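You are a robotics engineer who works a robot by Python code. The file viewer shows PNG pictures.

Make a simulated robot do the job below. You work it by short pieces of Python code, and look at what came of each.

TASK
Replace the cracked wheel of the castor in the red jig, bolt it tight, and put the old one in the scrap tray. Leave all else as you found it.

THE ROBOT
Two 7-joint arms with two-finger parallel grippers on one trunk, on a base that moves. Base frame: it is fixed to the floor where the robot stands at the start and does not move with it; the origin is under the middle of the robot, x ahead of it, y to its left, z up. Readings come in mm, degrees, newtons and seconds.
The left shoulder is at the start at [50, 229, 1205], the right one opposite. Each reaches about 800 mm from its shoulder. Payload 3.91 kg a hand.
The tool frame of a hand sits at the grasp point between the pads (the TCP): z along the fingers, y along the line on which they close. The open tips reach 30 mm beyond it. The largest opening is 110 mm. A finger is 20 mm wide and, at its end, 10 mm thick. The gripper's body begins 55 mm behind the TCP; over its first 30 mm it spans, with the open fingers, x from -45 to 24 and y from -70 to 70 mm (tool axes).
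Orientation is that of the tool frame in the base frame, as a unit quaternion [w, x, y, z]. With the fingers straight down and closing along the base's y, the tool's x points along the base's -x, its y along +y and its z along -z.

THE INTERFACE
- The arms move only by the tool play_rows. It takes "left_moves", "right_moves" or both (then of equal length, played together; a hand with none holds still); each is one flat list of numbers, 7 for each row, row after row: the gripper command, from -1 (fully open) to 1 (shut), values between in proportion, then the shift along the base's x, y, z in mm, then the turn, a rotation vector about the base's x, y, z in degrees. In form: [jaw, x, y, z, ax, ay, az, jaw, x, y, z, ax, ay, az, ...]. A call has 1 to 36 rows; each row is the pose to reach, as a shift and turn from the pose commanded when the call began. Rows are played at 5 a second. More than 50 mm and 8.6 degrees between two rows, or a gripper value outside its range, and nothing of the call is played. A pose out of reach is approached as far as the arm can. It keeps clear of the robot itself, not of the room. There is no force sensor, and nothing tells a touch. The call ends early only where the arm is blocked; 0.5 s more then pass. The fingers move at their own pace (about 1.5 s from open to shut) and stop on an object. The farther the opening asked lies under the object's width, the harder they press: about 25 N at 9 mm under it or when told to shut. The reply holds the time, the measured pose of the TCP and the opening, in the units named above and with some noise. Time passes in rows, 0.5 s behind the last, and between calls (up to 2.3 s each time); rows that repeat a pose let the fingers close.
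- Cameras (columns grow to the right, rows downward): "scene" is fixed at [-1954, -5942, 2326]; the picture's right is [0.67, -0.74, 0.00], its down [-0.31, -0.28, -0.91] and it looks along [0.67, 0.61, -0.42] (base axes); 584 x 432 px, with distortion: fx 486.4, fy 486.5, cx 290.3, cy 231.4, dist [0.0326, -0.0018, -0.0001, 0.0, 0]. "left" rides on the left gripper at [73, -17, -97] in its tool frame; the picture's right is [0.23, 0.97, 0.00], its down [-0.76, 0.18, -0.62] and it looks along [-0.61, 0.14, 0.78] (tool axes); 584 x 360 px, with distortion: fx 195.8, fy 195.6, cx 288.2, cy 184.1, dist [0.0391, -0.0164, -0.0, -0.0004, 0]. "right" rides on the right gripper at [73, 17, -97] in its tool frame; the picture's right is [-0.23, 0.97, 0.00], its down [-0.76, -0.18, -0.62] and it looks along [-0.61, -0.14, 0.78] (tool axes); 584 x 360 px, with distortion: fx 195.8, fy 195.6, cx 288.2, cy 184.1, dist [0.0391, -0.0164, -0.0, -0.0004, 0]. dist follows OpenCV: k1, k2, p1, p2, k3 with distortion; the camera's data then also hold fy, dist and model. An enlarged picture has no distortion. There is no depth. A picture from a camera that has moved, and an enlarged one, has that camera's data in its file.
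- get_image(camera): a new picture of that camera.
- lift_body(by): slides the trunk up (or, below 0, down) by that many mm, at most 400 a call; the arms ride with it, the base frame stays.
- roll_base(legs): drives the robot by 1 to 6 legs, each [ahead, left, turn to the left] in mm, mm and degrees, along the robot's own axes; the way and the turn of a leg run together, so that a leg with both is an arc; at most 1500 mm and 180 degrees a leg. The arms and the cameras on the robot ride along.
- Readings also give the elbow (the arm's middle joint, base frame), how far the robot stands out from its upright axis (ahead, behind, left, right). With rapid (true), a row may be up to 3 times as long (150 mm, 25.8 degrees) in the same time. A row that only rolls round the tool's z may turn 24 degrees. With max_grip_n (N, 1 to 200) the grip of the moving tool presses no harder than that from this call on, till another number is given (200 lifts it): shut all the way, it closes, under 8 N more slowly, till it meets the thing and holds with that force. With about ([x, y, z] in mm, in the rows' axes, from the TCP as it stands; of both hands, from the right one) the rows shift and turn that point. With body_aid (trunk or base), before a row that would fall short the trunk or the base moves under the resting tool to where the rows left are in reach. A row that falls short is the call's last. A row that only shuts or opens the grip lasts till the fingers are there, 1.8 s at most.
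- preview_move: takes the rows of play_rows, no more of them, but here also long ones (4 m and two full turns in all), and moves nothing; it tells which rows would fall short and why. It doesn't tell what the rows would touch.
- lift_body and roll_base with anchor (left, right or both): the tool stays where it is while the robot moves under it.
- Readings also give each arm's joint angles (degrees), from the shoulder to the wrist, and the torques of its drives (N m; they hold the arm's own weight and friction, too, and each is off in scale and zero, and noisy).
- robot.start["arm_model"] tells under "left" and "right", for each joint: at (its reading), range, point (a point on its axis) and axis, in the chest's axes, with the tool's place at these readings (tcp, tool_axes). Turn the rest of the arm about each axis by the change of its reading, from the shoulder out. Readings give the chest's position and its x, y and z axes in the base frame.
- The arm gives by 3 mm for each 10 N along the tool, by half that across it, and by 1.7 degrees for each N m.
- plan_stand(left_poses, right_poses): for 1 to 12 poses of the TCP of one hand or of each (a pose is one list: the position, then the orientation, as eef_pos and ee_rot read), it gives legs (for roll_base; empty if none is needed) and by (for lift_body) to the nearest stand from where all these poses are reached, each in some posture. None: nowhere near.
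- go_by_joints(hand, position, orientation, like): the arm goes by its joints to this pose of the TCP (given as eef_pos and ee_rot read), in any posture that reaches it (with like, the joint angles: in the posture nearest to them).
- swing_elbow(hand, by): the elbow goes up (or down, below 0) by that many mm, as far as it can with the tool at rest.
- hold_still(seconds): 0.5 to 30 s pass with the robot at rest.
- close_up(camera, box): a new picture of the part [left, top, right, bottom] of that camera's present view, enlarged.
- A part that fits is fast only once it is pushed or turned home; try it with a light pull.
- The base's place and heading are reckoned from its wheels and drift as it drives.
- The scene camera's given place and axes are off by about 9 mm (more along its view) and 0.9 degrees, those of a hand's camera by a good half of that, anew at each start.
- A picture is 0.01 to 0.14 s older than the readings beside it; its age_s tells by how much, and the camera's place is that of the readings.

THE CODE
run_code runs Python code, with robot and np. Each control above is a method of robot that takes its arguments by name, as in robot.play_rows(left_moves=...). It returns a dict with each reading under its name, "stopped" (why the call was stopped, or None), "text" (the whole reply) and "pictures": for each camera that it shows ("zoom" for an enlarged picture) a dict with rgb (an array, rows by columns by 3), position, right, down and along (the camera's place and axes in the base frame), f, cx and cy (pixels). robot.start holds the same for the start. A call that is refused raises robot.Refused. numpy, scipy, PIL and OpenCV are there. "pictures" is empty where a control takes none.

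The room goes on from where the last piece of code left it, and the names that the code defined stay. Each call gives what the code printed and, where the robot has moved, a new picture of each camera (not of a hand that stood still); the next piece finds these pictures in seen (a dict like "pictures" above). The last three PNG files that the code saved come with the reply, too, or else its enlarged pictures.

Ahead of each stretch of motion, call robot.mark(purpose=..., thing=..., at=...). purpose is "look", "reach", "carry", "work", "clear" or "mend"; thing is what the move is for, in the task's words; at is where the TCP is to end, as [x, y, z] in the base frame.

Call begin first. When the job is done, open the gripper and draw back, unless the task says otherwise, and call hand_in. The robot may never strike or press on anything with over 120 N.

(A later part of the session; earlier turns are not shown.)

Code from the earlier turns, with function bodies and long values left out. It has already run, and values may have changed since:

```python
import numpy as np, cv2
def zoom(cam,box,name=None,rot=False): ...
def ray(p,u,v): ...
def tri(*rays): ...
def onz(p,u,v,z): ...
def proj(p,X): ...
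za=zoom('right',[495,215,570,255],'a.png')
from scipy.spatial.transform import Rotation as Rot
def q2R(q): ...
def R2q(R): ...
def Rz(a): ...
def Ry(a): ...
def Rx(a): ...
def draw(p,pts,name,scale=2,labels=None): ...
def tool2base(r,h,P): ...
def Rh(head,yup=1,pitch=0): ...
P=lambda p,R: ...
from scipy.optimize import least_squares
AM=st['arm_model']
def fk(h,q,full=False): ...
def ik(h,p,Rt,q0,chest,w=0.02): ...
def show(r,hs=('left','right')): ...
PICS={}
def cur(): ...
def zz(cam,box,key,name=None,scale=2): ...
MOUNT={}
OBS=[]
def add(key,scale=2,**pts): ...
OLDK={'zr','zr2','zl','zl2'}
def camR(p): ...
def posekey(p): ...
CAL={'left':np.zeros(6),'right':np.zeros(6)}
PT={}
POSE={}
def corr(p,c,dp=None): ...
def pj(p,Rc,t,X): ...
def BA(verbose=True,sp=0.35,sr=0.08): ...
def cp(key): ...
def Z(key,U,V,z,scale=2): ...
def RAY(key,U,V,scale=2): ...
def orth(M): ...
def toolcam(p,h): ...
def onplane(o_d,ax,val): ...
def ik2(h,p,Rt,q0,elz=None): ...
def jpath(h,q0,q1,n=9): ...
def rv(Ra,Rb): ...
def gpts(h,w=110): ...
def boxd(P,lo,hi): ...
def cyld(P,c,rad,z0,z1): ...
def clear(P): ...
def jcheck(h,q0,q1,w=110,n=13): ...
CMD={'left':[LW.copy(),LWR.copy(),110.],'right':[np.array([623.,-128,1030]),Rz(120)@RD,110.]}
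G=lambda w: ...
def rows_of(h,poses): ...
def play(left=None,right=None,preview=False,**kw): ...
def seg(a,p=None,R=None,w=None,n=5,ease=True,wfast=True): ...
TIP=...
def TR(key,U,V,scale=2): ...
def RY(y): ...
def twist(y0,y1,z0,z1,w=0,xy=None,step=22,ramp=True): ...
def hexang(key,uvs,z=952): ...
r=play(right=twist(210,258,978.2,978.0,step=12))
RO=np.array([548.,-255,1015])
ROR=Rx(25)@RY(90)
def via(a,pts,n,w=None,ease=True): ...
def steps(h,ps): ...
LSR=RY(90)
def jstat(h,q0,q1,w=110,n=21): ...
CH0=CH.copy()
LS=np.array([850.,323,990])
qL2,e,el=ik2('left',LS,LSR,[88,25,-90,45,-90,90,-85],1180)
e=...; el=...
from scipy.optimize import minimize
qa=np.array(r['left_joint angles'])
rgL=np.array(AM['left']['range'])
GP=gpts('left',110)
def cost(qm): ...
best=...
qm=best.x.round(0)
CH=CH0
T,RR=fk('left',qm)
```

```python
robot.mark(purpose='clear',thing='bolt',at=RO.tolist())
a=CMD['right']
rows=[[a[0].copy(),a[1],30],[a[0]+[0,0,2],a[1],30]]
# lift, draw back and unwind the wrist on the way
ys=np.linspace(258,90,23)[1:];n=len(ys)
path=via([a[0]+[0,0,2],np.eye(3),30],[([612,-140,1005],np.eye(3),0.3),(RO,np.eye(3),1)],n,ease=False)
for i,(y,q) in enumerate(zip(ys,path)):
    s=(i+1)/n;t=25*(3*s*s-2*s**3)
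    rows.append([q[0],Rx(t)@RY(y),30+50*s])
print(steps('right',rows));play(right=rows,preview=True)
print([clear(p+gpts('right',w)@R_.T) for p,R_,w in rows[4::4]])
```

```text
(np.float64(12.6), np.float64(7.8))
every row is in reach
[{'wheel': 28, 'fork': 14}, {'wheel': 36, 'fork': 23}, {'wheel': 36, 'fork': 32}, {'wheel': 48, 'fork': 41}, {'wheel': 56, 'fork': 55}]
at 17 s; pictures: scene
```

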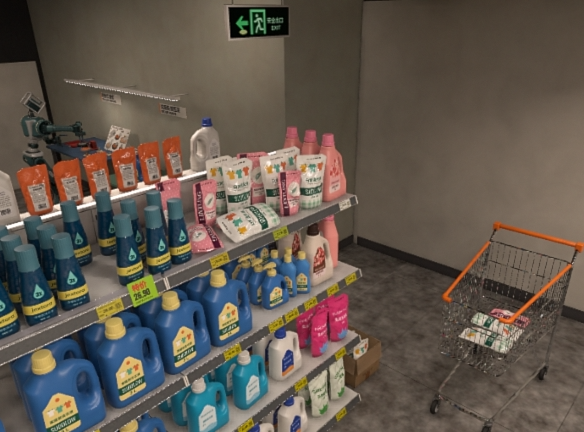

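```python
r=play(right=rows)
T,RR=fk('left',qm);LM=np.array([592.,149,1030]);LMR=orth(RR)
robot.mark(purpose='reach',thing='spanner',at=[850,323,990])
r=robot.go_by_joints(hand='left',position=LM.tolist(),orientation=R2q(LMR),like=[float(a) for a in qm]);show(r,['left'])
CMD['left']=[LM.copy(),LMR.copy(),110.]
if not r['stopped']:
    r=robot.roll_base(legs=[[90,0,0]]);print(r['text'])
```

```text
t 22.7 stopped None
right [550.4, -254.2, 1015.4] [0.153, -0.69, 0.69, 0.154] w 79.6 q [77.0, 72.9, -77.9, 114.7, -74.3, 75.0, 129.0] tq [8.92, 1.84, 5.78, 0.05, 0.29, -0.17, 0.08] el [310.9, -514.2, 1184.9]
t 25.5 stopped None
left [591.9, 148.2, 1030.6] [0.399, 0.819, -0.268, 0.312] w 109.8 q [73.5, 69.7, -86.9, 117.4, -59.1, 29.1, -15.3] tq [10.51, 1.6, 5.31, 1.08, 0.14, -0.43, 0.05] el [326.1, 511.9, 1170.8]
time: 26.9
left_eef_pos: [683.6, 149.1, 1029.2]
left_ee_rot: [0.399, 0.82, -0.267, 0.313]
left_width: 109.8
left_joint angles: [73.5, 69.6, -86.9, 117.2, -59.0, 29.1, -15.3]
left_joint torques: [10.27, 1.23, 5.84, 0.87, 0.29, -0.47, -0.02]
left_elbow: [413.4, 509.5, 1168.5]
right_eef_pos: [641.1, -254.8, 1015.1]
right_ee_rot: [-0.153, 0.691, -0.69, -0.152]
right_width: 79.6
right_joint angles: [76.8, 72.8, -78.1, 114.6, -74.7, 74.7, 129.0]
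right_joint torques: [8.5, 2.11, 5.87, 0.43, 0.38, -0.15, 0.05]
right_elbow: [402.1, -520.7, 1182.4]
trunk travel left (down, up): [-425.0, 78.0]
robot x, y, heading: [246.5, -1.5, 0.1]
stands out: [501.0, 295.0, 576.0, 584.0]
chest position: [244.1, 0.1, 1204.6]
chest axes: [[1.0, 0.0016, -0.0006], [-0.0016, 1.0, 0.0], [0.0006, 0.0, 1.0]]
at 27 s; pictures: scene, right, left
```

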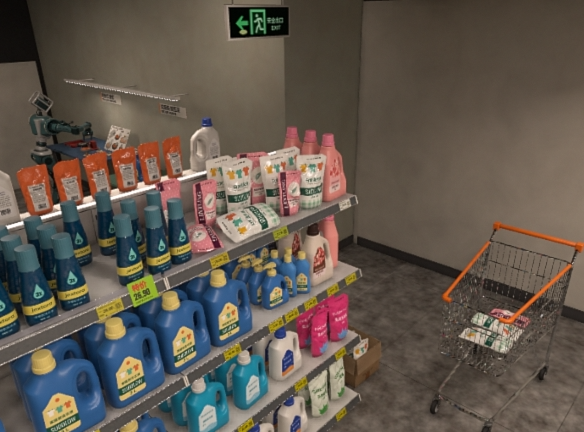

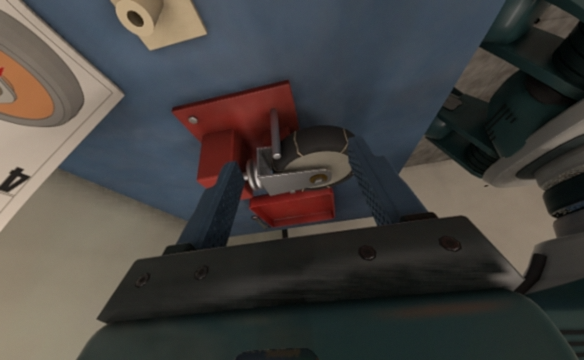

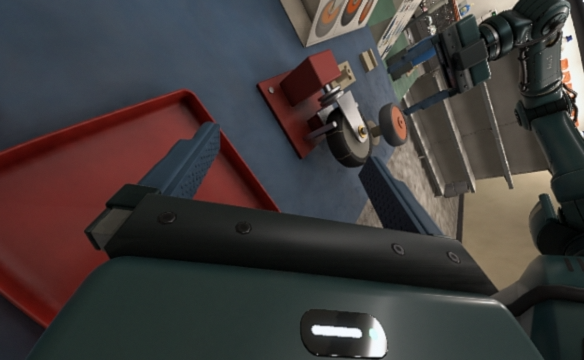

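```python
EPOCH={k:(0 if k in OLDK else 1) for k in PICS}
CH=np.array([244.1,-0.2,1204.6])
CMD['left'][0]=CMD['left'][0]+[91.2,0,0];CMD['right'][0]=CMD['right'][0]+[91.2,0,0]
zz('left',[305,75,415,175],'L6jig','a.png')
zz('right',[255,125,355,205],'R6jig','b.png')
zz('right',[105,0,215,70],'R6stand','c.png')
LS=np.array([850.,323,965])
rows=via(CMD['left'],[(LS,LSR,1)],17,w=36)
for i,q in enumerate(rows):
    s=(i+1)/len(rows);q[0][2]+=25*np.sin(np.pi*s)
print(steps('left',rows));t=play(left=rows,preview=True)
print([clear(p+gpts('left',w)@R_.T) for p,R_,w in rows[::4]])
if 'every row' in t:
    r=play(left=rows)
```

```text
(np.float64(17.7), np.float64(5.6))
every row is in reach
[{}, {}, {}, {}, {'tray': 62}]
t 30.7 stopped None
left [849.4, 322.8, 964.4] [-0.001, -0.706, 0.708, -0.001] w 35.5 q [87.5, 34.6, -96.1, 51.3, -86.6, 82.8, -73.7] tq [17.25, -0.16, 3.96, -0.48, -0.12, 0.05, 0.06] el [559.0, 387.3, 1190.3]
at 31 s; pictures: scene, left, a.png, b.png, c.png
```

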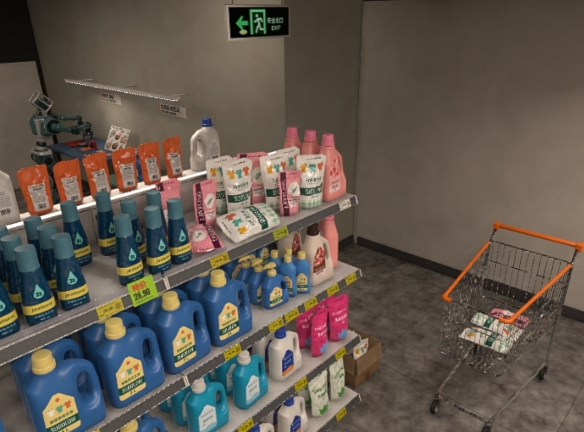

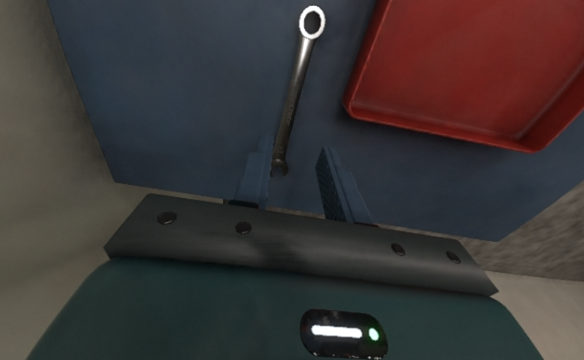

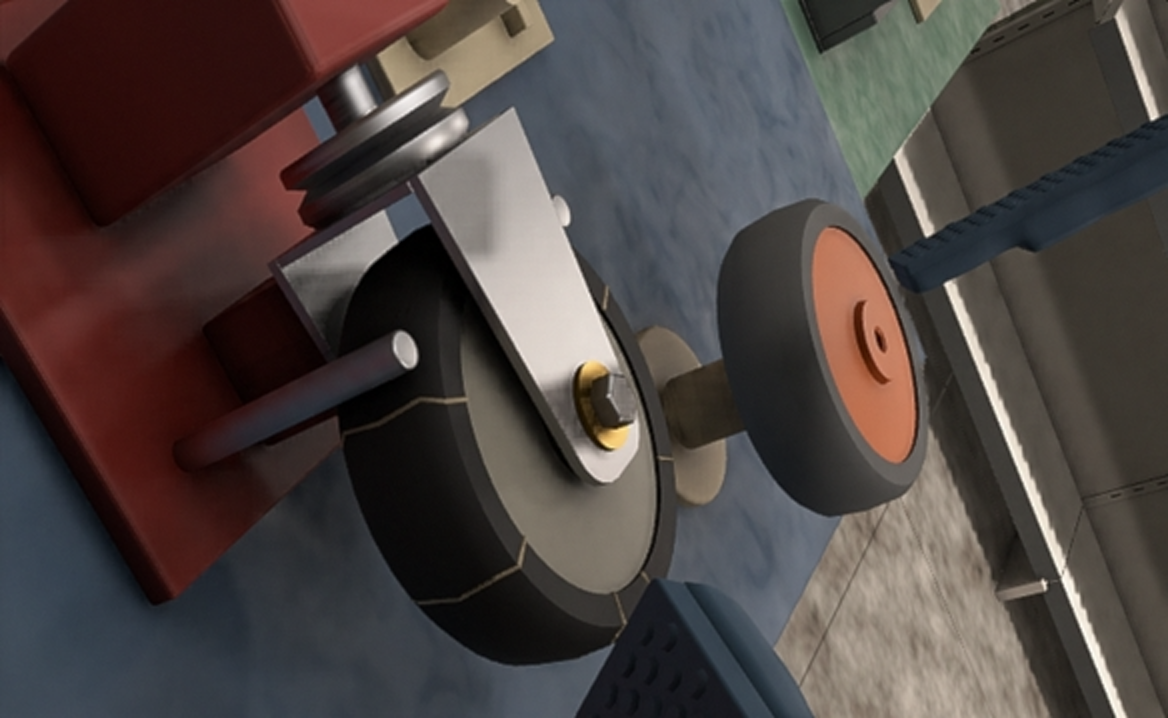

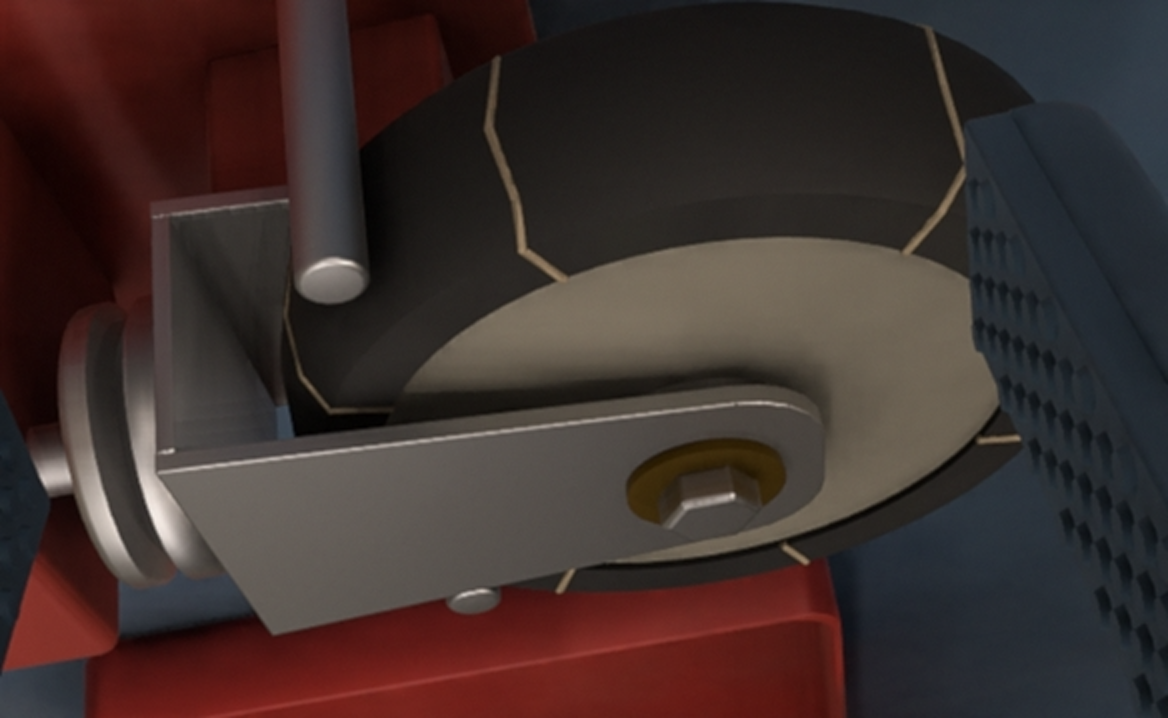

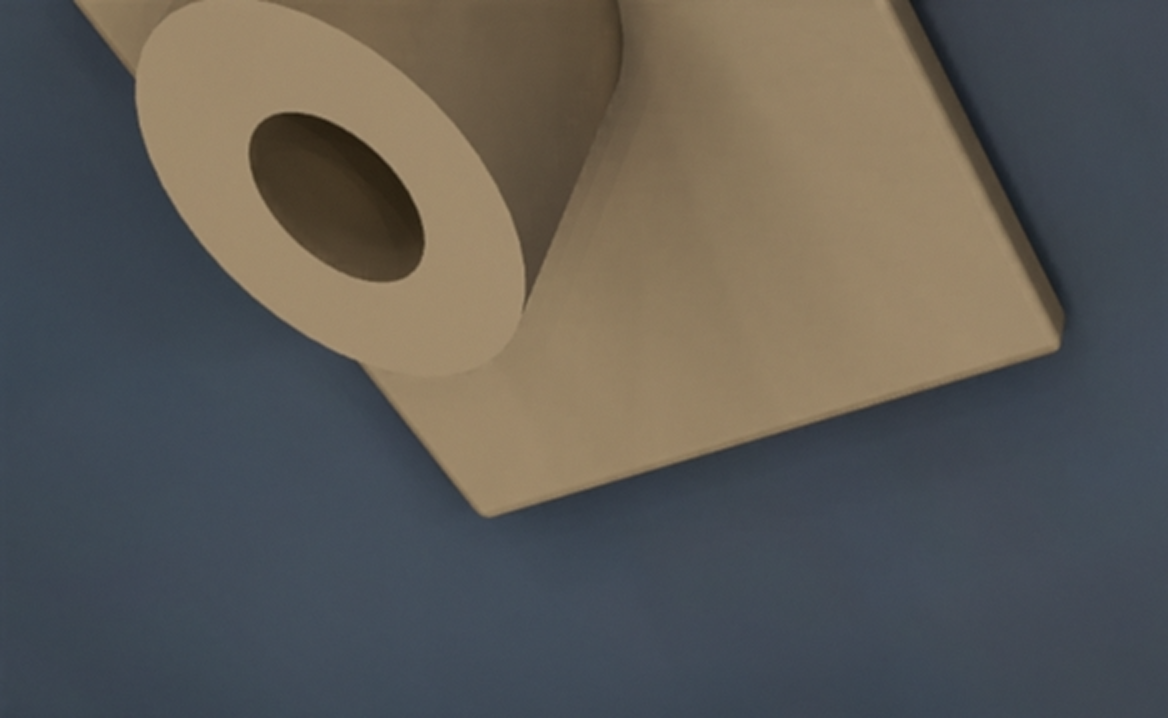

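```python
r7=r
zz('left',[285,0,340,50],'L7ring','a.png')
zz('left',[240,0,370,185],'L7sp','b.png')
zz('left',[255,120,310,185],'L7open','c.png')
```

```text
at 31 s; pictures: a.png, b.png, c.png
```

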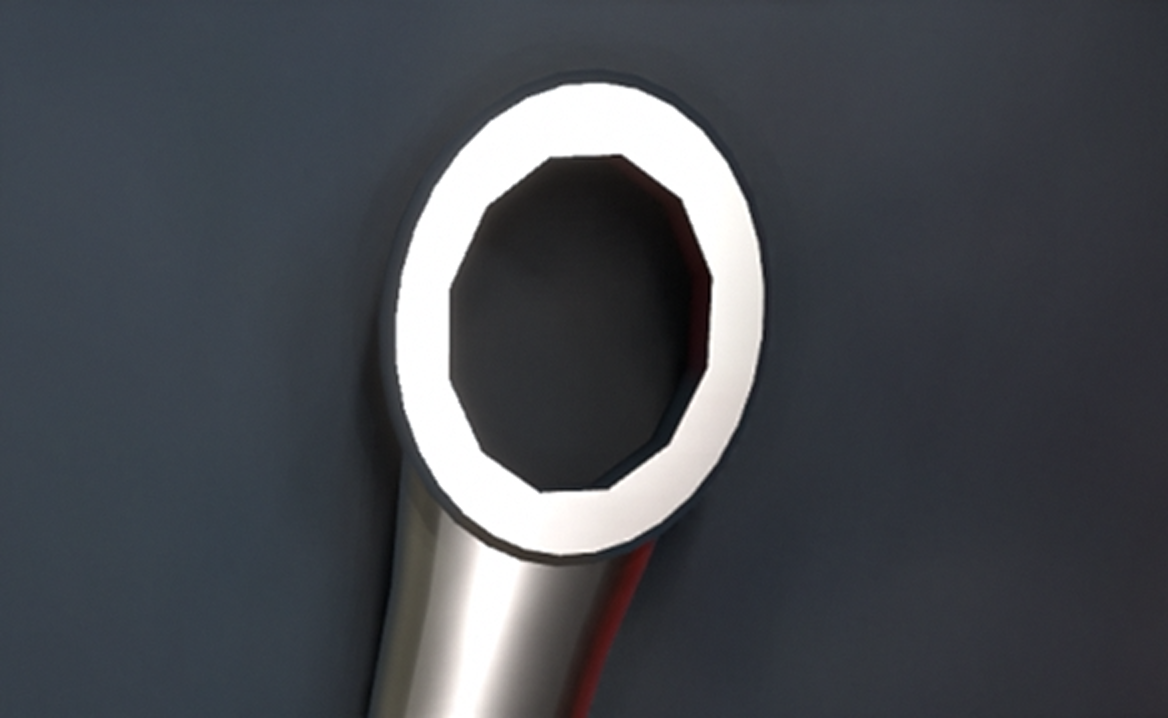

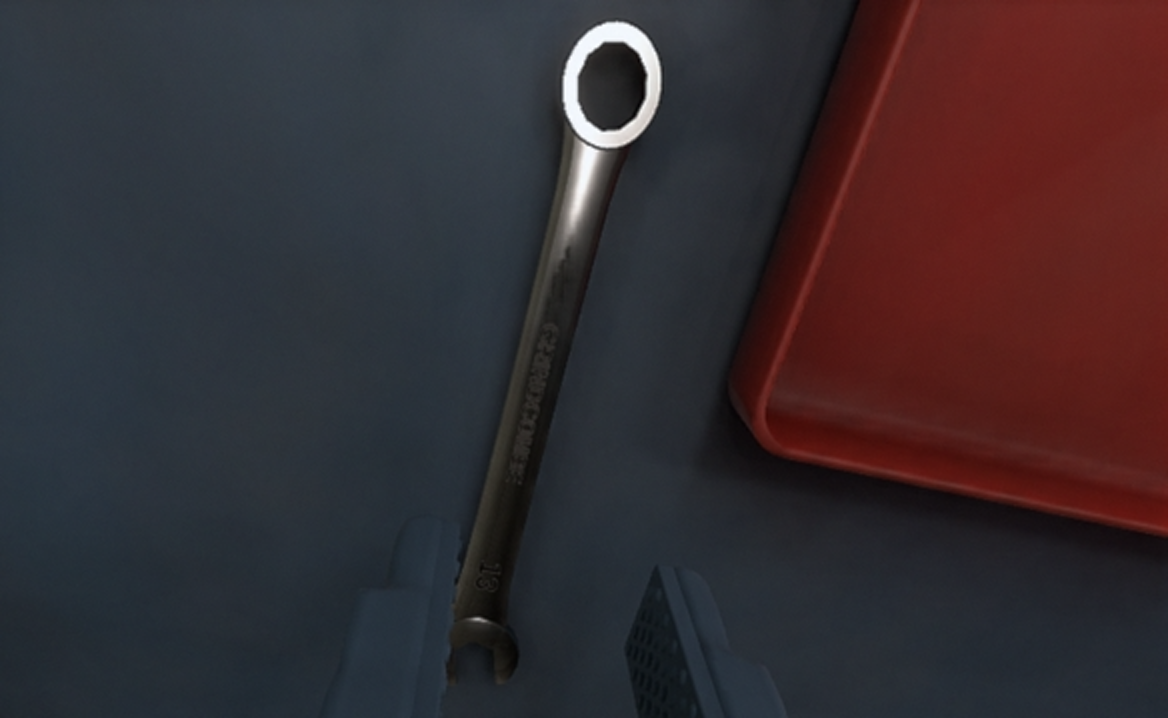

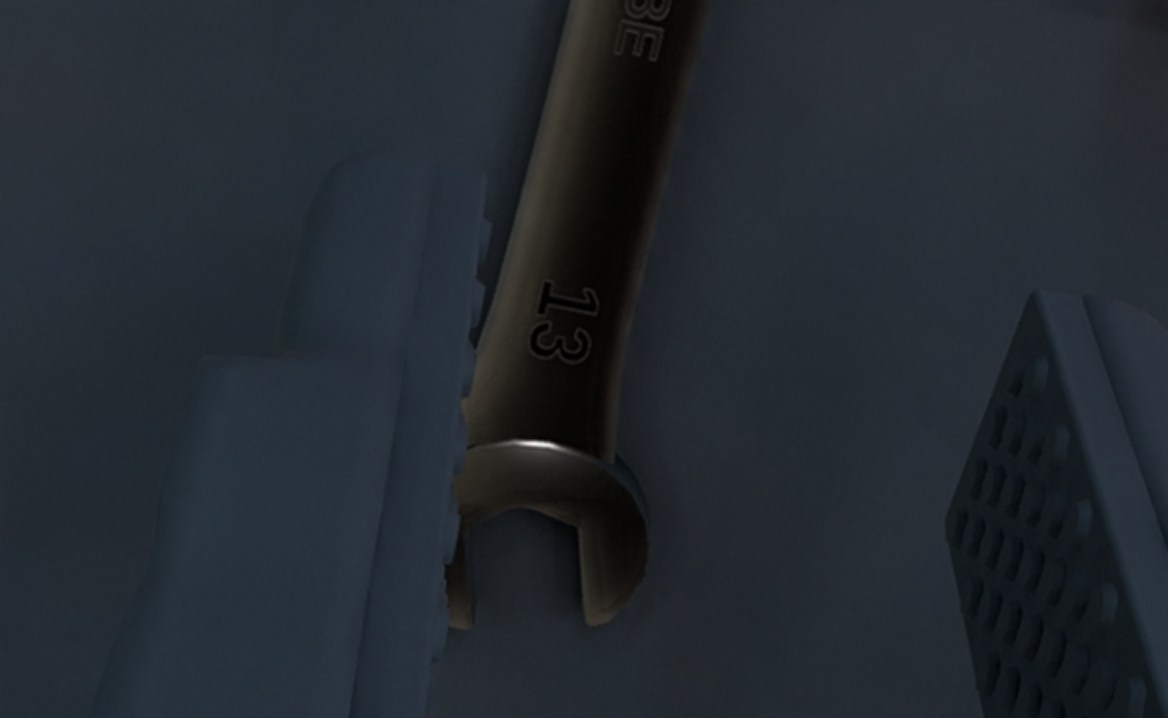

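```python
add('L6jig',pinL=(405,349),pinR=(562,210),fkL=(414,177),fkR=(513,108),bolt=(622,398),hub=(880,339),c6=(466,399),c5=(527,538),c4=(614,593),c3=(643,573),c2=(658,458),c1=(604,308))
add('R6jig',pinR=(331,283),pinL=(473,600),fkR=(160,472),fkL=(273,634),bolt=(710,519),wash=(706,484),c1=(566,279),c2=(905,252),c4=(978,440),c5=(783,544),c6=(573,570))
add('R6stand',tube=(335,198),hNL=(1058,347),hFL=(486,516))
add('L7ring',ring=(580,324));add('L1fb',ring=(278,556))
PICS['za']=dict(za,cam='right');EPOCH['za']=0;add('za',1,ring=(88,193))
DR=np.zeros((2,3))
def e2c(X,dr): return Rz(dr[2])@(X-[620,-130,0])+[620+dr[0],-130+dr[1],0]   # current frame -> frame of an older epoch
def BA(verbose=True,sp=0.6,sr=0.08,only=None):
    global DR
    names=sorted({o[1] for o in OBS if len({posekey(PICS[q[0]]) for q in OBS if q[1]==o[1]})>1})
    pk=sorted({posekey(PICS[o[0]]) for o in OBS})
    X0=[PT[n] if n in PT else tri(*[ray(PICS[o[0]],o[2],o[3]) for o in OBS if o[1]==n])[0] for n in names]
    ob=[(PICS[k],k,names.index(n),pk.index(posekey(PICS[k])),np.array([u,v]),n) for k,n,u,v in OBS if n in names]
    x0=np.r_[CAL['left'],CAL['right'],9.5,-.5,DR.ravel(),np.ravel([POSE.get(k,np.zeros(6)) for k in pk]),np.ravel(X0)];N=20
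    def f(x,det=False):
        c={'left':x[:6],'right':x[6:12]};w=x[12];dz=x[13];dr=x[14:20].reshape(2,3);D=x[N:N+6*len(pk)].reshape(-1,6);X=x[N+6*len(pk):].reshape(-1,3)
        res=[];cache={};info=[];RE=[Rz(d[2]) for d in dr]
        for p,k,i,j,uv,n in ob:
            if j not in cache: cache[j]=corr(p,c[p['cam']],D[j])
            Rc,t=cache[j];Xi=X[i];ep=EPOCH.get(k,2)
            if ep<2: Xi=RE[ep]@(Xi-[620,-130,0])+[620+dr[ep][0],-130+dr[ep][1],0]
            e=(pj(p,Rc,t,Xi)-uv);res.append(e/(0.6+p['f']/1500))
            if det: info.append((k,n,e.round(1)))
        TC={h:(MOUNT[h][0]@Rot.from_rotvec(np.radians(c[h][3:])).as_matrix(),MOUNT[h][1]+MOUNT[h][0]@c[h][:3]) for h in c}
        for k,sx,sy,hw,u,v in TIP:
            p=PICS[k];Rc,t=TC[p['cam']]
            e=pj(p,Rc,t,np.array([sx*w,sy*(hw+0.4),30+dz]))-[u,v];res.append(e/(p['f']/500))
            if det: info.append((k,'tip',e.round(1)))
        if det: return info
        pr=np.r_[x[:3]/4,x[3:6]/.5,x[6:9]/4,x[9:12]/.5,(w-9)/1.5,dz/.7,(dr/[3,3,.3]).ravel(),(D/np.array([sp]*3+[sr]*3)).ravel()]
        return np.r_[np.ravel(res),pr]
    s=least_squares(f,x0,loss='soft_l1',f_scale=2.,max_nfev=25);x=s.x
    CAL['left']=x[:6];CAL['right']=x[6:12];DR=x[14:20].reshape(2,3)
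    for j,k in enumerate(pk): POSE[k]=x[N+6*j:N+6+6*j]
    cov=np.linalg.inv(s.jac.T@s.jac);sd=np.sqrt(np.diag(cov))
    for i,n in enumerate(names): PT[n]=x[N+6*len(pk)+3*i:][:3]
    if verbose:
        print('cost',round(s.cost,1),'L',x[:6].round(2),'R',x[6:12].round(2),'w,dz,drift',x[12:20].round(2))
        for i,n in enumerate(names):
            if only is None or n in only: print(n,PT[n].round(1),sd[N+6*len(pk)+3*i:][:3].round(1))
        print([(k,n,list(map(float,e))) for k,n,e in f(x,True) if np.abs(e).max()>2.2])
BA()
zr_=PT['ring'][2]
V=np.array([Z('L7ring',*uv,zr_) for uv in [(551,157),(621,155),(682,199),(711,279),(708,367),(670,446),(609,489),(541,492),(481,448),(450,378),(450,289),(486,207)]]);c=V.mean(0)
print(c,np.linalg.norm(V-c,axis=1).round(1),np.degrees(np.arctan2((V-c)[:,1],(V-c)[:,0])).round(0))
print('handle',[(Z('L7sp',*a,855),Z('L7sp',*b,855)) for a,b in[((553,200),(611,210)),((509,380),(560,388)),((476,540),(522,545))]])
print('open',[Z('L7open',*uv,857) for uv in[(525,508),(470,625),(588,622),(525,441)]])
print('tray corner',Z('L7sp',768,450,882))
```

```text
cost 47.8 L [-6.41  3.11 -2.18 -0.25  0.22  0.51] R [-2.78 -2.86  0.33  0.18 -0.04 -0.46] w,dz,drift [ 9.6  -0.87 -1.76  0.42 -0.14 -0.7   0.26 -0.03]
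bolt [ 622.1 -127.7  951.9] [0.6 0.7 0.5]
c1 [ 636.2 -173.4  936.4] [0.6 0.7 0.5]
c2 [ 591.9 -164.7  936.3] [0.6 0.7 0.6]
c3 [ 573.3 -126.7  935.5] [0.7 0.8 0.8]
c4 [ 578.3 -108.3  936.3] [0.6 0.7 0.5]
c5 [610.  -81.7 936.3] [0.6 0.7 0.5]
c6 [646.9 -86.5 936.4] [0.6 0.7 0.6]
fkL [698.  -98.1 944.3] [0.6 0.6 0.6]
fkR [ 697.4 -157.6  944.8] [0.6 0.7 0.6]
hFL [ 760.5 -278.1  855.7] [0.8 0.6 0.8]
hFR [ 759.6 -416.3  857.1] [1.1 1.3 1.2]
hNL [ 701.8 -277.9  855.3] [0.7 0.6 0.7]
hNR [ 701.3 -417.3  855.5] [0.9 1.1 1.1]
hub [ 540.9 -377.1  935.4] [0.9 0.9 0.9]
jFL [792.1 -44.1 858. ] [2.6 1.  3.7]
jbL [772.5 -59.8 863.6] [2.4 1.1 3.4]
pinL [666.1 -75.9 934.1] [0.6 0.7 0.5]
pinR [ 665.4 -180.1  934.6] [0.6 0.6 0.5]
ring [852.  246.9 858.1] [0.6 0.6 1.3]
tube [ 730.9 -312.9  892.4] [0.7 0.6 0.7]
wash [ 622.1 -128.   946.2] [0.6 0.7 0.5]
[('R1jig', 'c3', [0.5, 4.8])]
[851.91666667 247.1        858.1       ] [7.5 7.5 7.5 7.4 7.5 7.6 7.5 7.5 7.4 7.5 7.5 7.5] [ -60.  -90. -120. -151.  180.  149.  120.   90.   58.   30.    0.  -30.]
handle [(array([858.9, 269.1, 855. ]), array([845.4, 268.1, 855. ])), (array([860.4, 309.5, 855. ]), array([847. , 308.5, 855. ])), (array([860.3, 355.5, 855. ]), array([846.7, 354.1, 855. ]))]
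open [array([854.1, 390. , 857. ]), array([857.4, 407.8, 857. ]), array([843.7, 404.4, 857. ]), array([855.8, 381.2, 857. ])]
tray corner [798.  304.4 882. ]
at 31 s; pictures: none, as the robot has not moved
```

```python
SG=np.array([853.1,323,880.8]);SYAW=89.3
robot.mark(purpose='reach',thing='spanner',at=SG.tolist())
r=play(left=seg(CMD['left'],SG,RY(SYAW),w=27,n=8))
zz('left',[245,0,385,200],'L8sp','a.png')
zz('left',[275,115,350,185],'L8tip','b.png')
zz('left',[300,0,370,60],'L8ring','c.png')
```

```text
t 32.7 stopped None
left [854.1, 321.2, 880.0] [0.002, -0.702, 0.712, 0.0] w 26.7 q [78.9, 29.9, -96.5, 42.4, -87.8, 74.5, -77.9] tq [17.05, 0.83, 3.27, -0.4, -0.17, -0.02, 0.04] el [566.4, 366.7, 1146.7]
at 33 s; pictures: scene, left, a.png, b.png, c.png
```

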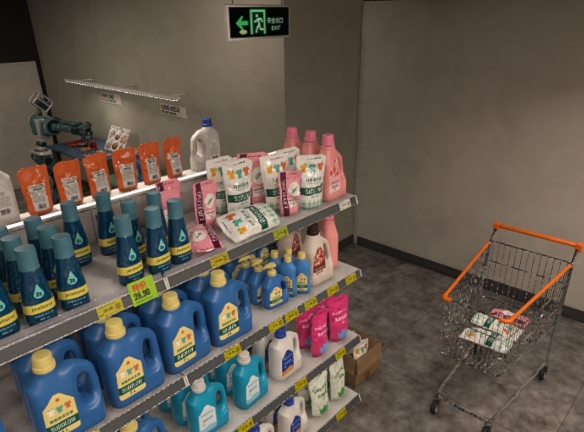

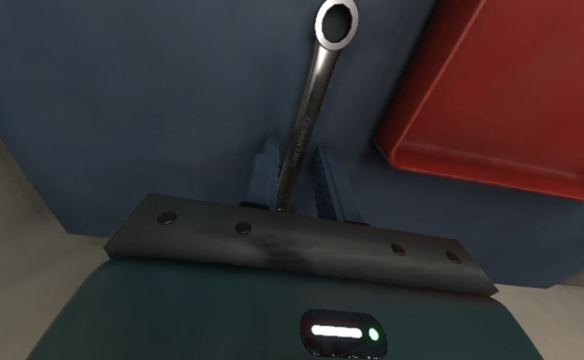

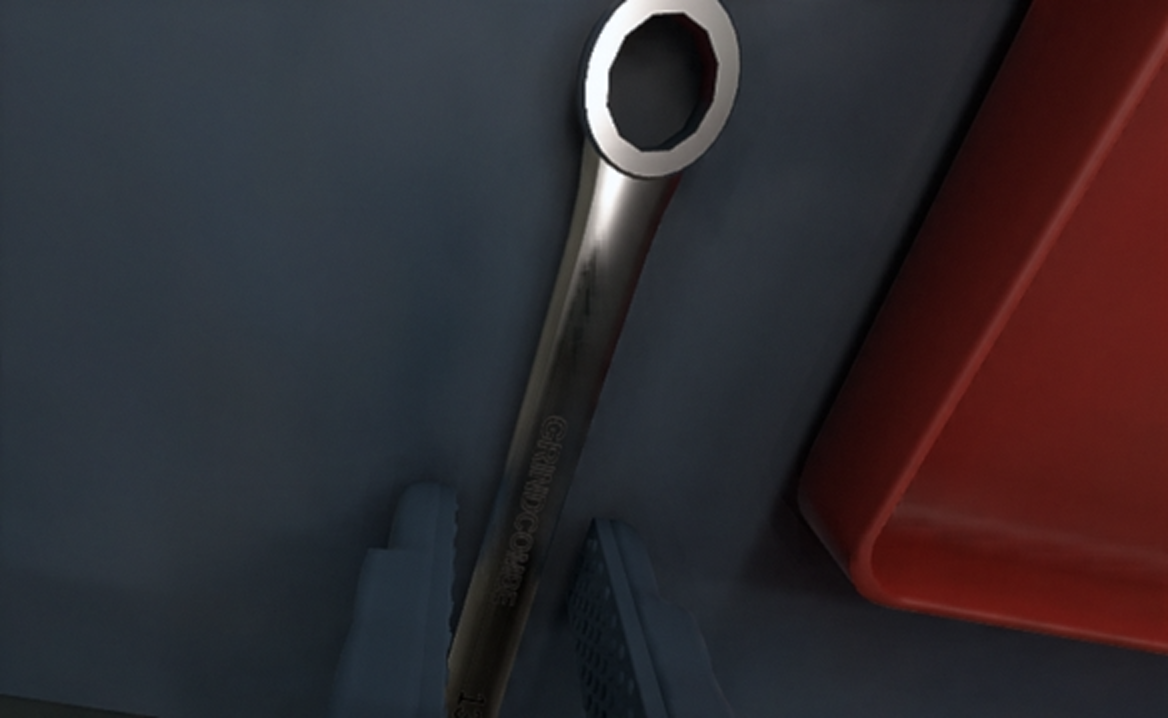

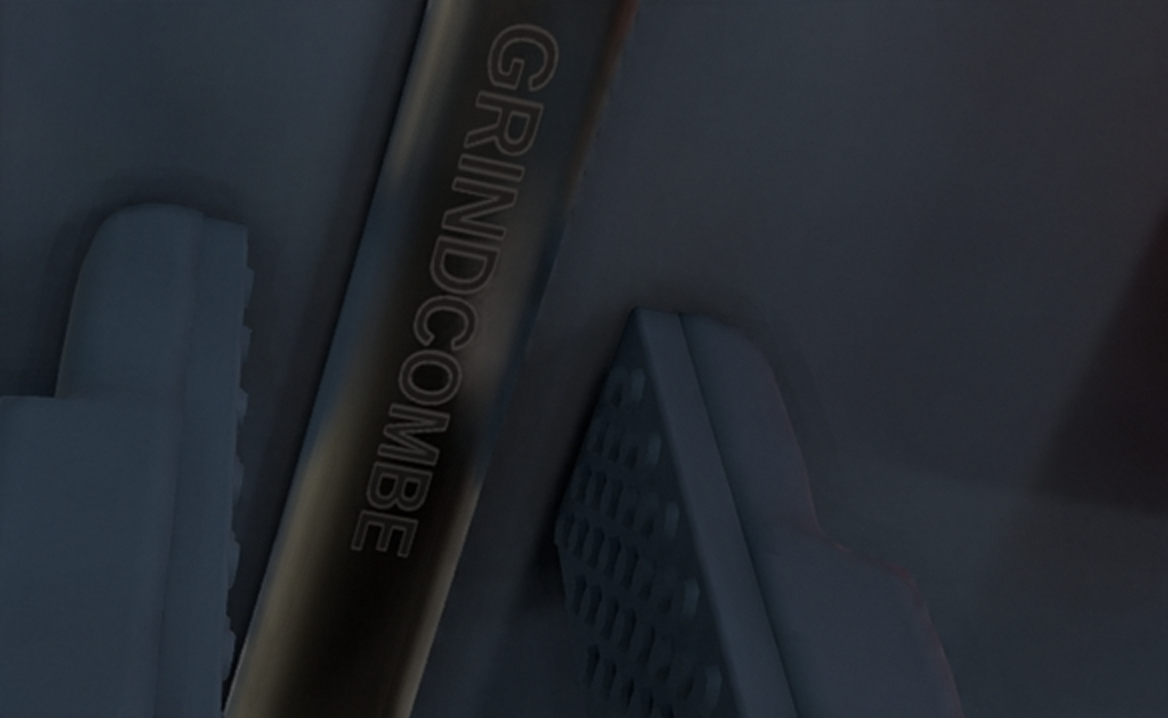

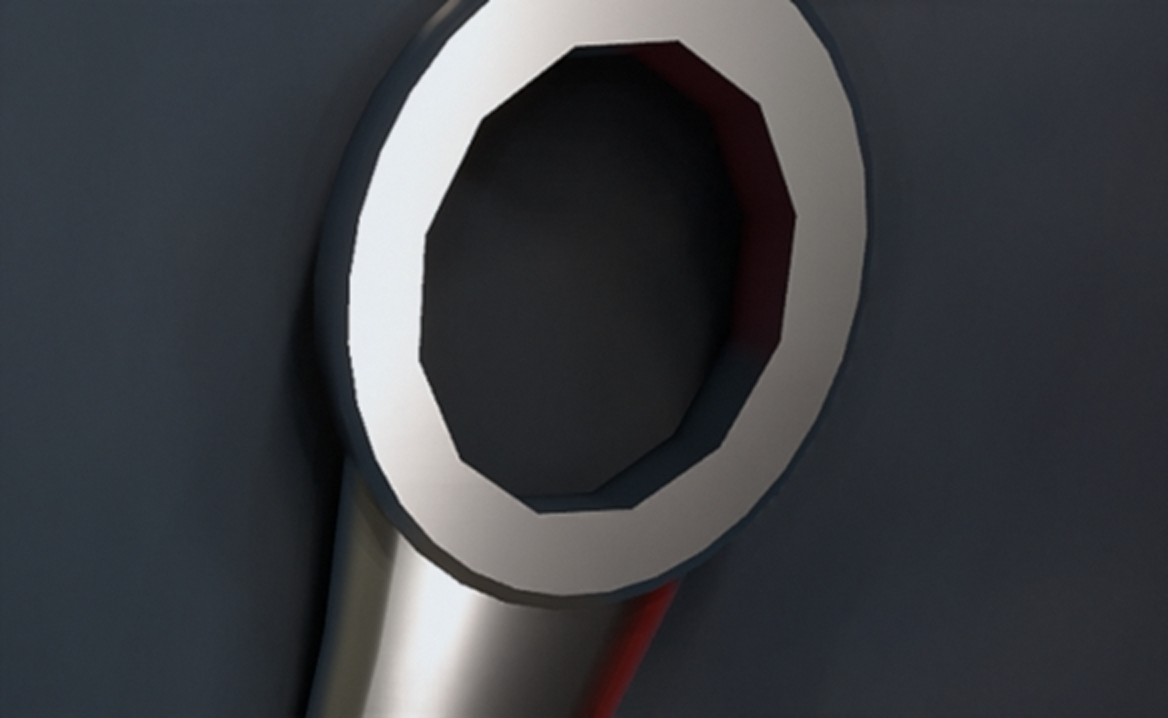

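```python
RV8=[(574,46),(679,41),(760,104),(796,216),(780,342),(721,446),(634,507),(539,513),(461,460),(419,359),(426,236),(482,120)]
def ringfit(key,uvs,rad=7.5):
    def f(x):
        Rr=Rot.from_rotvec(np.radians(x[3:6])).as_matrix();res=[]
        tc=toolcam(PICS[key],PICS[key]['cam'])
        for i,(U,V) in enumerate(uvs):
            a=np.radians(30*(i-1));res+=list((proj(tc,x[:3]+Rr@[rad*np.cos(a),rad*np.sin(a),0])+.5)*2-.5-[U,V])
        return res
    s=least_squares(f,[75,0,22,0,0,0.]);return s.x.round(2),round(float(np.sqrt(np.mean(s.fun**2))),1)
print(ringfit('L8ring',RV8))
for z in(21,22,23):
    V=np.array([onplane(TR('L8ring',*uv),2,z) for uv in RV8]);c=V.mean(0);print(c.round(2),np.linalg.norm(V-c,axis=1).mean().round(3))
print([onplane(TR('L8tip',*uv),2,26) for uv in[(372,190),(577,190),(275,550),(462,550)]])
```

```text
(array([75.84,  0.96, 22.62, -0.95,  0.58, -0.29]), 0.7)
[75.77  0.66 21.  ] 7.433
[75.82  0.86 22.  ] 7.472
[75.87  1.05 23.  ] 7.545
[array([15.4, -6.7, 26. ]), array([18.4,  6.7, 26. ]), array([-14.4,  -7.1,  26. ]), array([-11.3,   6.8,  26. ])]
at 33 s; pictures: none, as the robot has not moved
```

```python
SG=np.array([853.0,323,880.3])
r=play(left=[[SG,RY(SYAW),27]]+[[SG,RY(SYAW),0]]*4)
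zz('left',[300,0,370,60],'L9ring','a.png')
if 10<r['left_width']<15:
    robot.mark(purpose='carry',thing='spanner',at=[622,-52,1000])
    B=np.array([622.1,-127.8]);RING=np.array([75.8,0.9,30.6])
    def span(phi,zring,xy=None):
        Rr=RY(phi);xy=B if xy is None else xy
        return np.array([*xy,zring])-Rr@RING,Rr
    p,Rr=span(90,970)
    rows=via(CMD['left'],[([850,318,925],RY(SYAW),0.17),([790,220,1000],RY(90),0.45),([660,5,1015],RY(90),0.82),(p,Rr,1)],22)
    print(steps('left',rows),p);t=play(left=rows,preview=True)
    if 'every row' in t:
        r=play(left=rows)
        zz('left',[300,0,370,60],'L10ring','b.png')
        zz('right',[255,135,365,215],'R10','c.png')
```

```text
t 34.2 stopped None
left [853.7, 321.3, 879.7] [0.003, -0.702, 0.712, -0.001] w 12.8 q [78.8, 29.9, -96.5, 42.5, -87.8, 74.5, -77.9] tq [17.75, 0.46, 3.4, -0.75, -0.07, 0.04, 0.02] el [563.5, 366.2, 1146.7]
(np.float64(41.1), np.float64(0.2)) [ 623.   -52.  1000.6]
every row is in reach
t 39.1 stopped None
left [623.4, -52.6, 999.9] [-0.001, -0.706, 0.709, -0.002] w 12.8 q [94.2, 6.9, -96.9, 97.4, -86.7, 83.0, -0.1] tq [14.08, 0.47, 6.06, -0.85, -0.07, 0.05, -0.03] el [600.0, 247.4, 1224.4]
at 39 s; pictures: scene, left, a.png, b.png, c.png
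```

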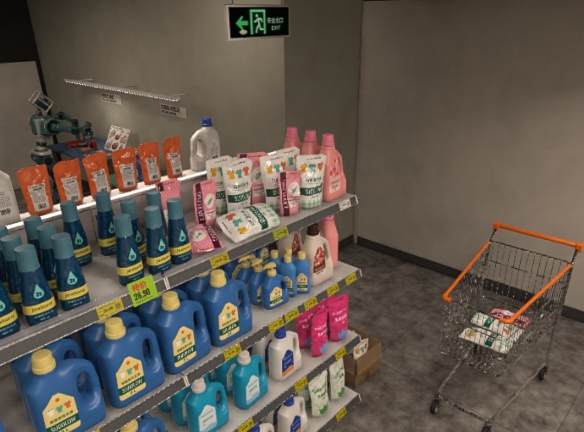

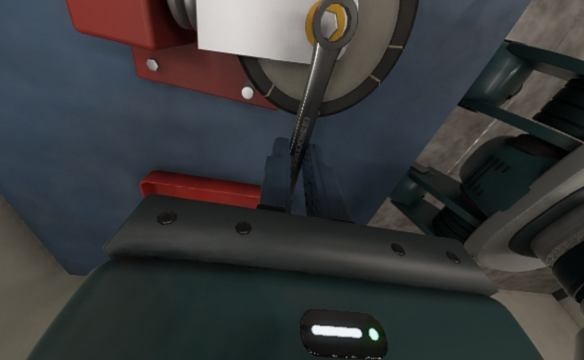

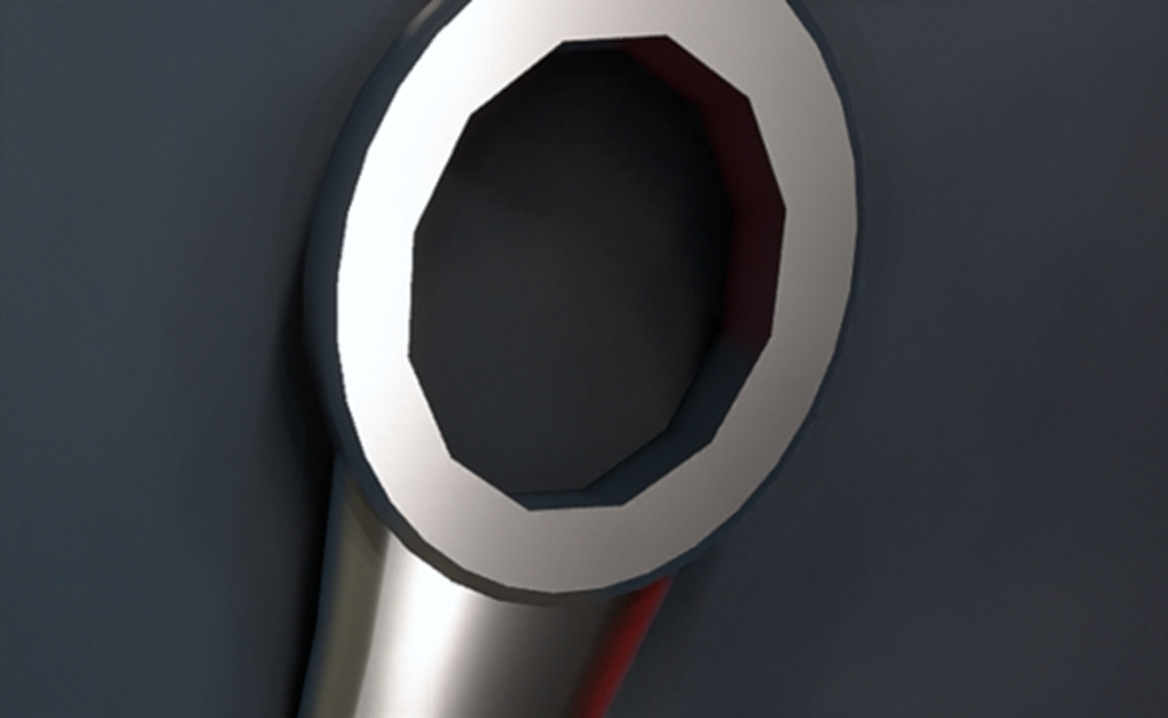

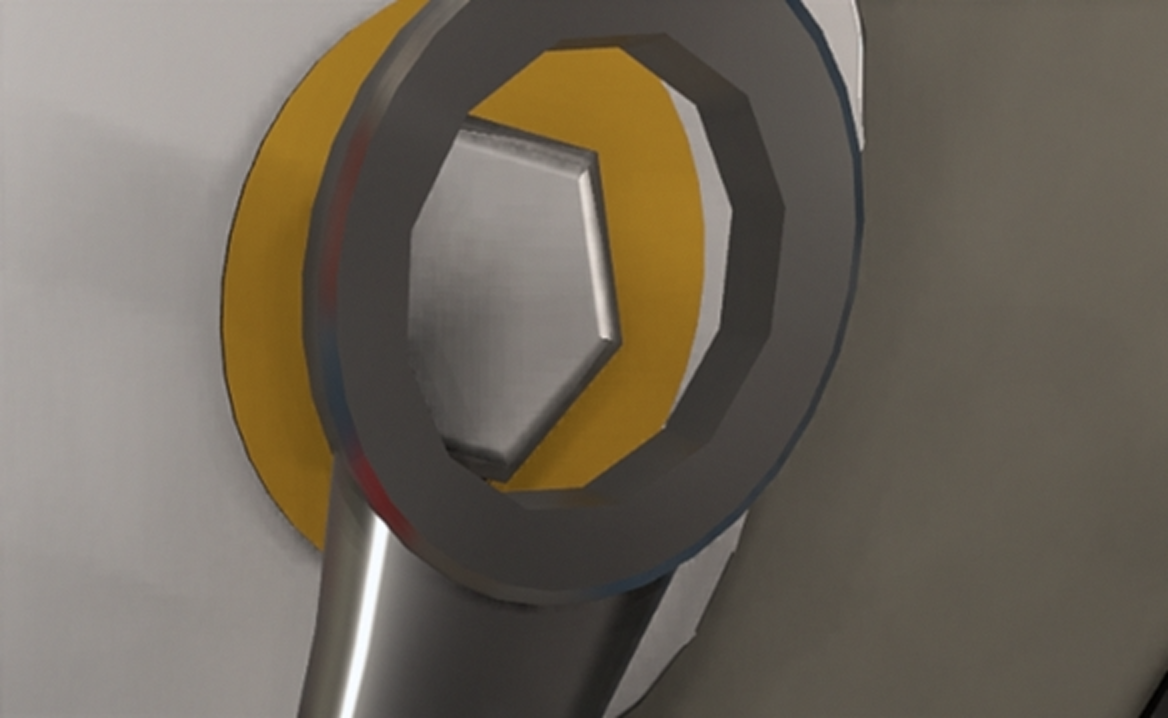

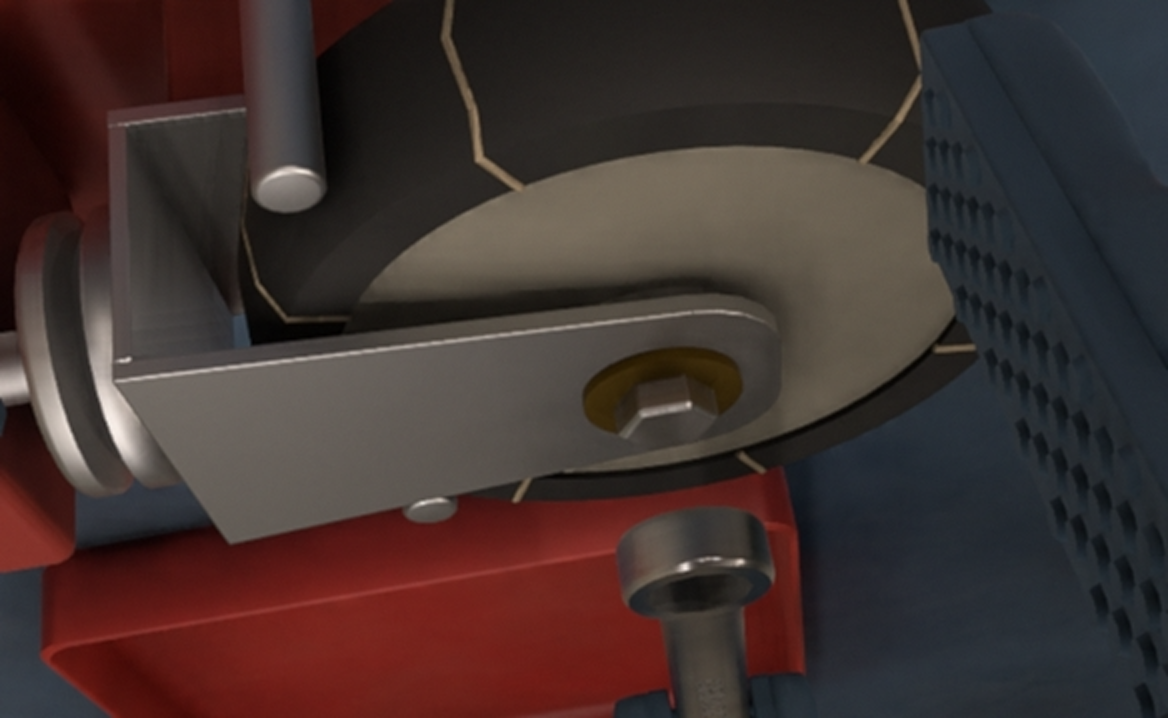

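```python
RV10=[(562,42),(666,34),(749,97),(785,209),(770,336),(711,441),(623,504),(528,510),(451,457),(408,355),(412,232),(469,114)]
print(ringfit('L10ring',RV10))
for z in (48.5,49.5,50.5):
    V=np.array([onplane(TR('L10ring',*uv),2,z) for uv in [(597,152),(621,343),(508,481)]])
    c=V[0]+V[2]-V[1]
    print(z,'centre',c.round(2),'r',np.linalg.norm(V-c,axis=1).round(2),np.degrees(np.arctan2((V-c)[:,1],(V-c)[:,0])).round(1))
def circ(P):
    P=np.array(P)[:,:2];A=np.c_[2*P,np.ones(len(P))];s=np.linalg.lstsq(A,(P**2).sum(1),rcond=None)[0];return s[:2].round(2),round(float(np.sqrt(s[2]+s[:2]@s[:2])),2)
def TRp(key,U,V,z):
    o,d=TR(key,U,V);return o+d*(z-o[2])/d[2]
print('washer',circ([TRp('L10ring',*uv,54.3) for uv in [(222,315),(240,190),(300,82),(392,4),(255,462),(322,548),(705,255),(690,140),(664,84),(690,360),(668,420)]]))
print('ring top from right cam',Z('R10',701,592,978),'bottom',Z('R10',692,533,970))
print('bolt from right cam',Z('R10',667,428,951.9))
```

```text
(array([75.86,  0.37, 22.14, -0.71,  0.76, -0.57]), 0.7)
48.5 centre [75.2  0.3 48.5] r [7.29 7.2  7.39] [ 28.7  90.  150. ]
49.5 centre [75.3  0.4 49.5] r [7.29 7.3  7.53] [ 28.7  90.8 149.7]
50.5 centre [75.2  0.6 50.5] r [7.38 7.3  7.44] [ 28.3  89.2 149.3]
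washer (array([75.14,  0.32]), 12.04)
ring top from right cam [ 621.9 -128.9  978. ] bottom [ 621.7 -131.5  970. ]
bolt from right cam [ 622.5 -129.3  951.9]
at 39 s; pictures: none, as the robot has not moved
```

```python
BL=(CMD['left'][0]+CMD['left'][1]@[75.2,0.35,0])[:2];RING=np.array([75.86,0.37,30.1]);print(BL)
p1,R1_=span(90,956,BL);p2,_=span(90,946.8,BL)
robot.mark(purpose='work',thing='bolt',at=p2.tolist())
rows=seg(CMD['left'],p1,R1_,n=3,ease=False);rows+=seg(rows[-1],p2,n=5,ease=False)
r=play(left=rows)
zz('left',[300,0,370,60],'L11ring','a.png')
zz('right',[290,160,350,210],'R11','b.png')
```

```text
[ 622.65 -127.2 ]
t 41.1 stopped None
left [623.8, -51.1, 978.0] [-0.003, -0.706, 0.709, -0.003] w 12.9 q [92.1, 6.9, -98.7, 97.1, -89.0, 81.0, -0.3] tq [13.29, -0.72, 5.22, -0.71, -0.24, -0.05, 0.09] el [604.5, 245.3, 1212.5]
at 41 s; pictures: scene, left, a.png, b.png
```

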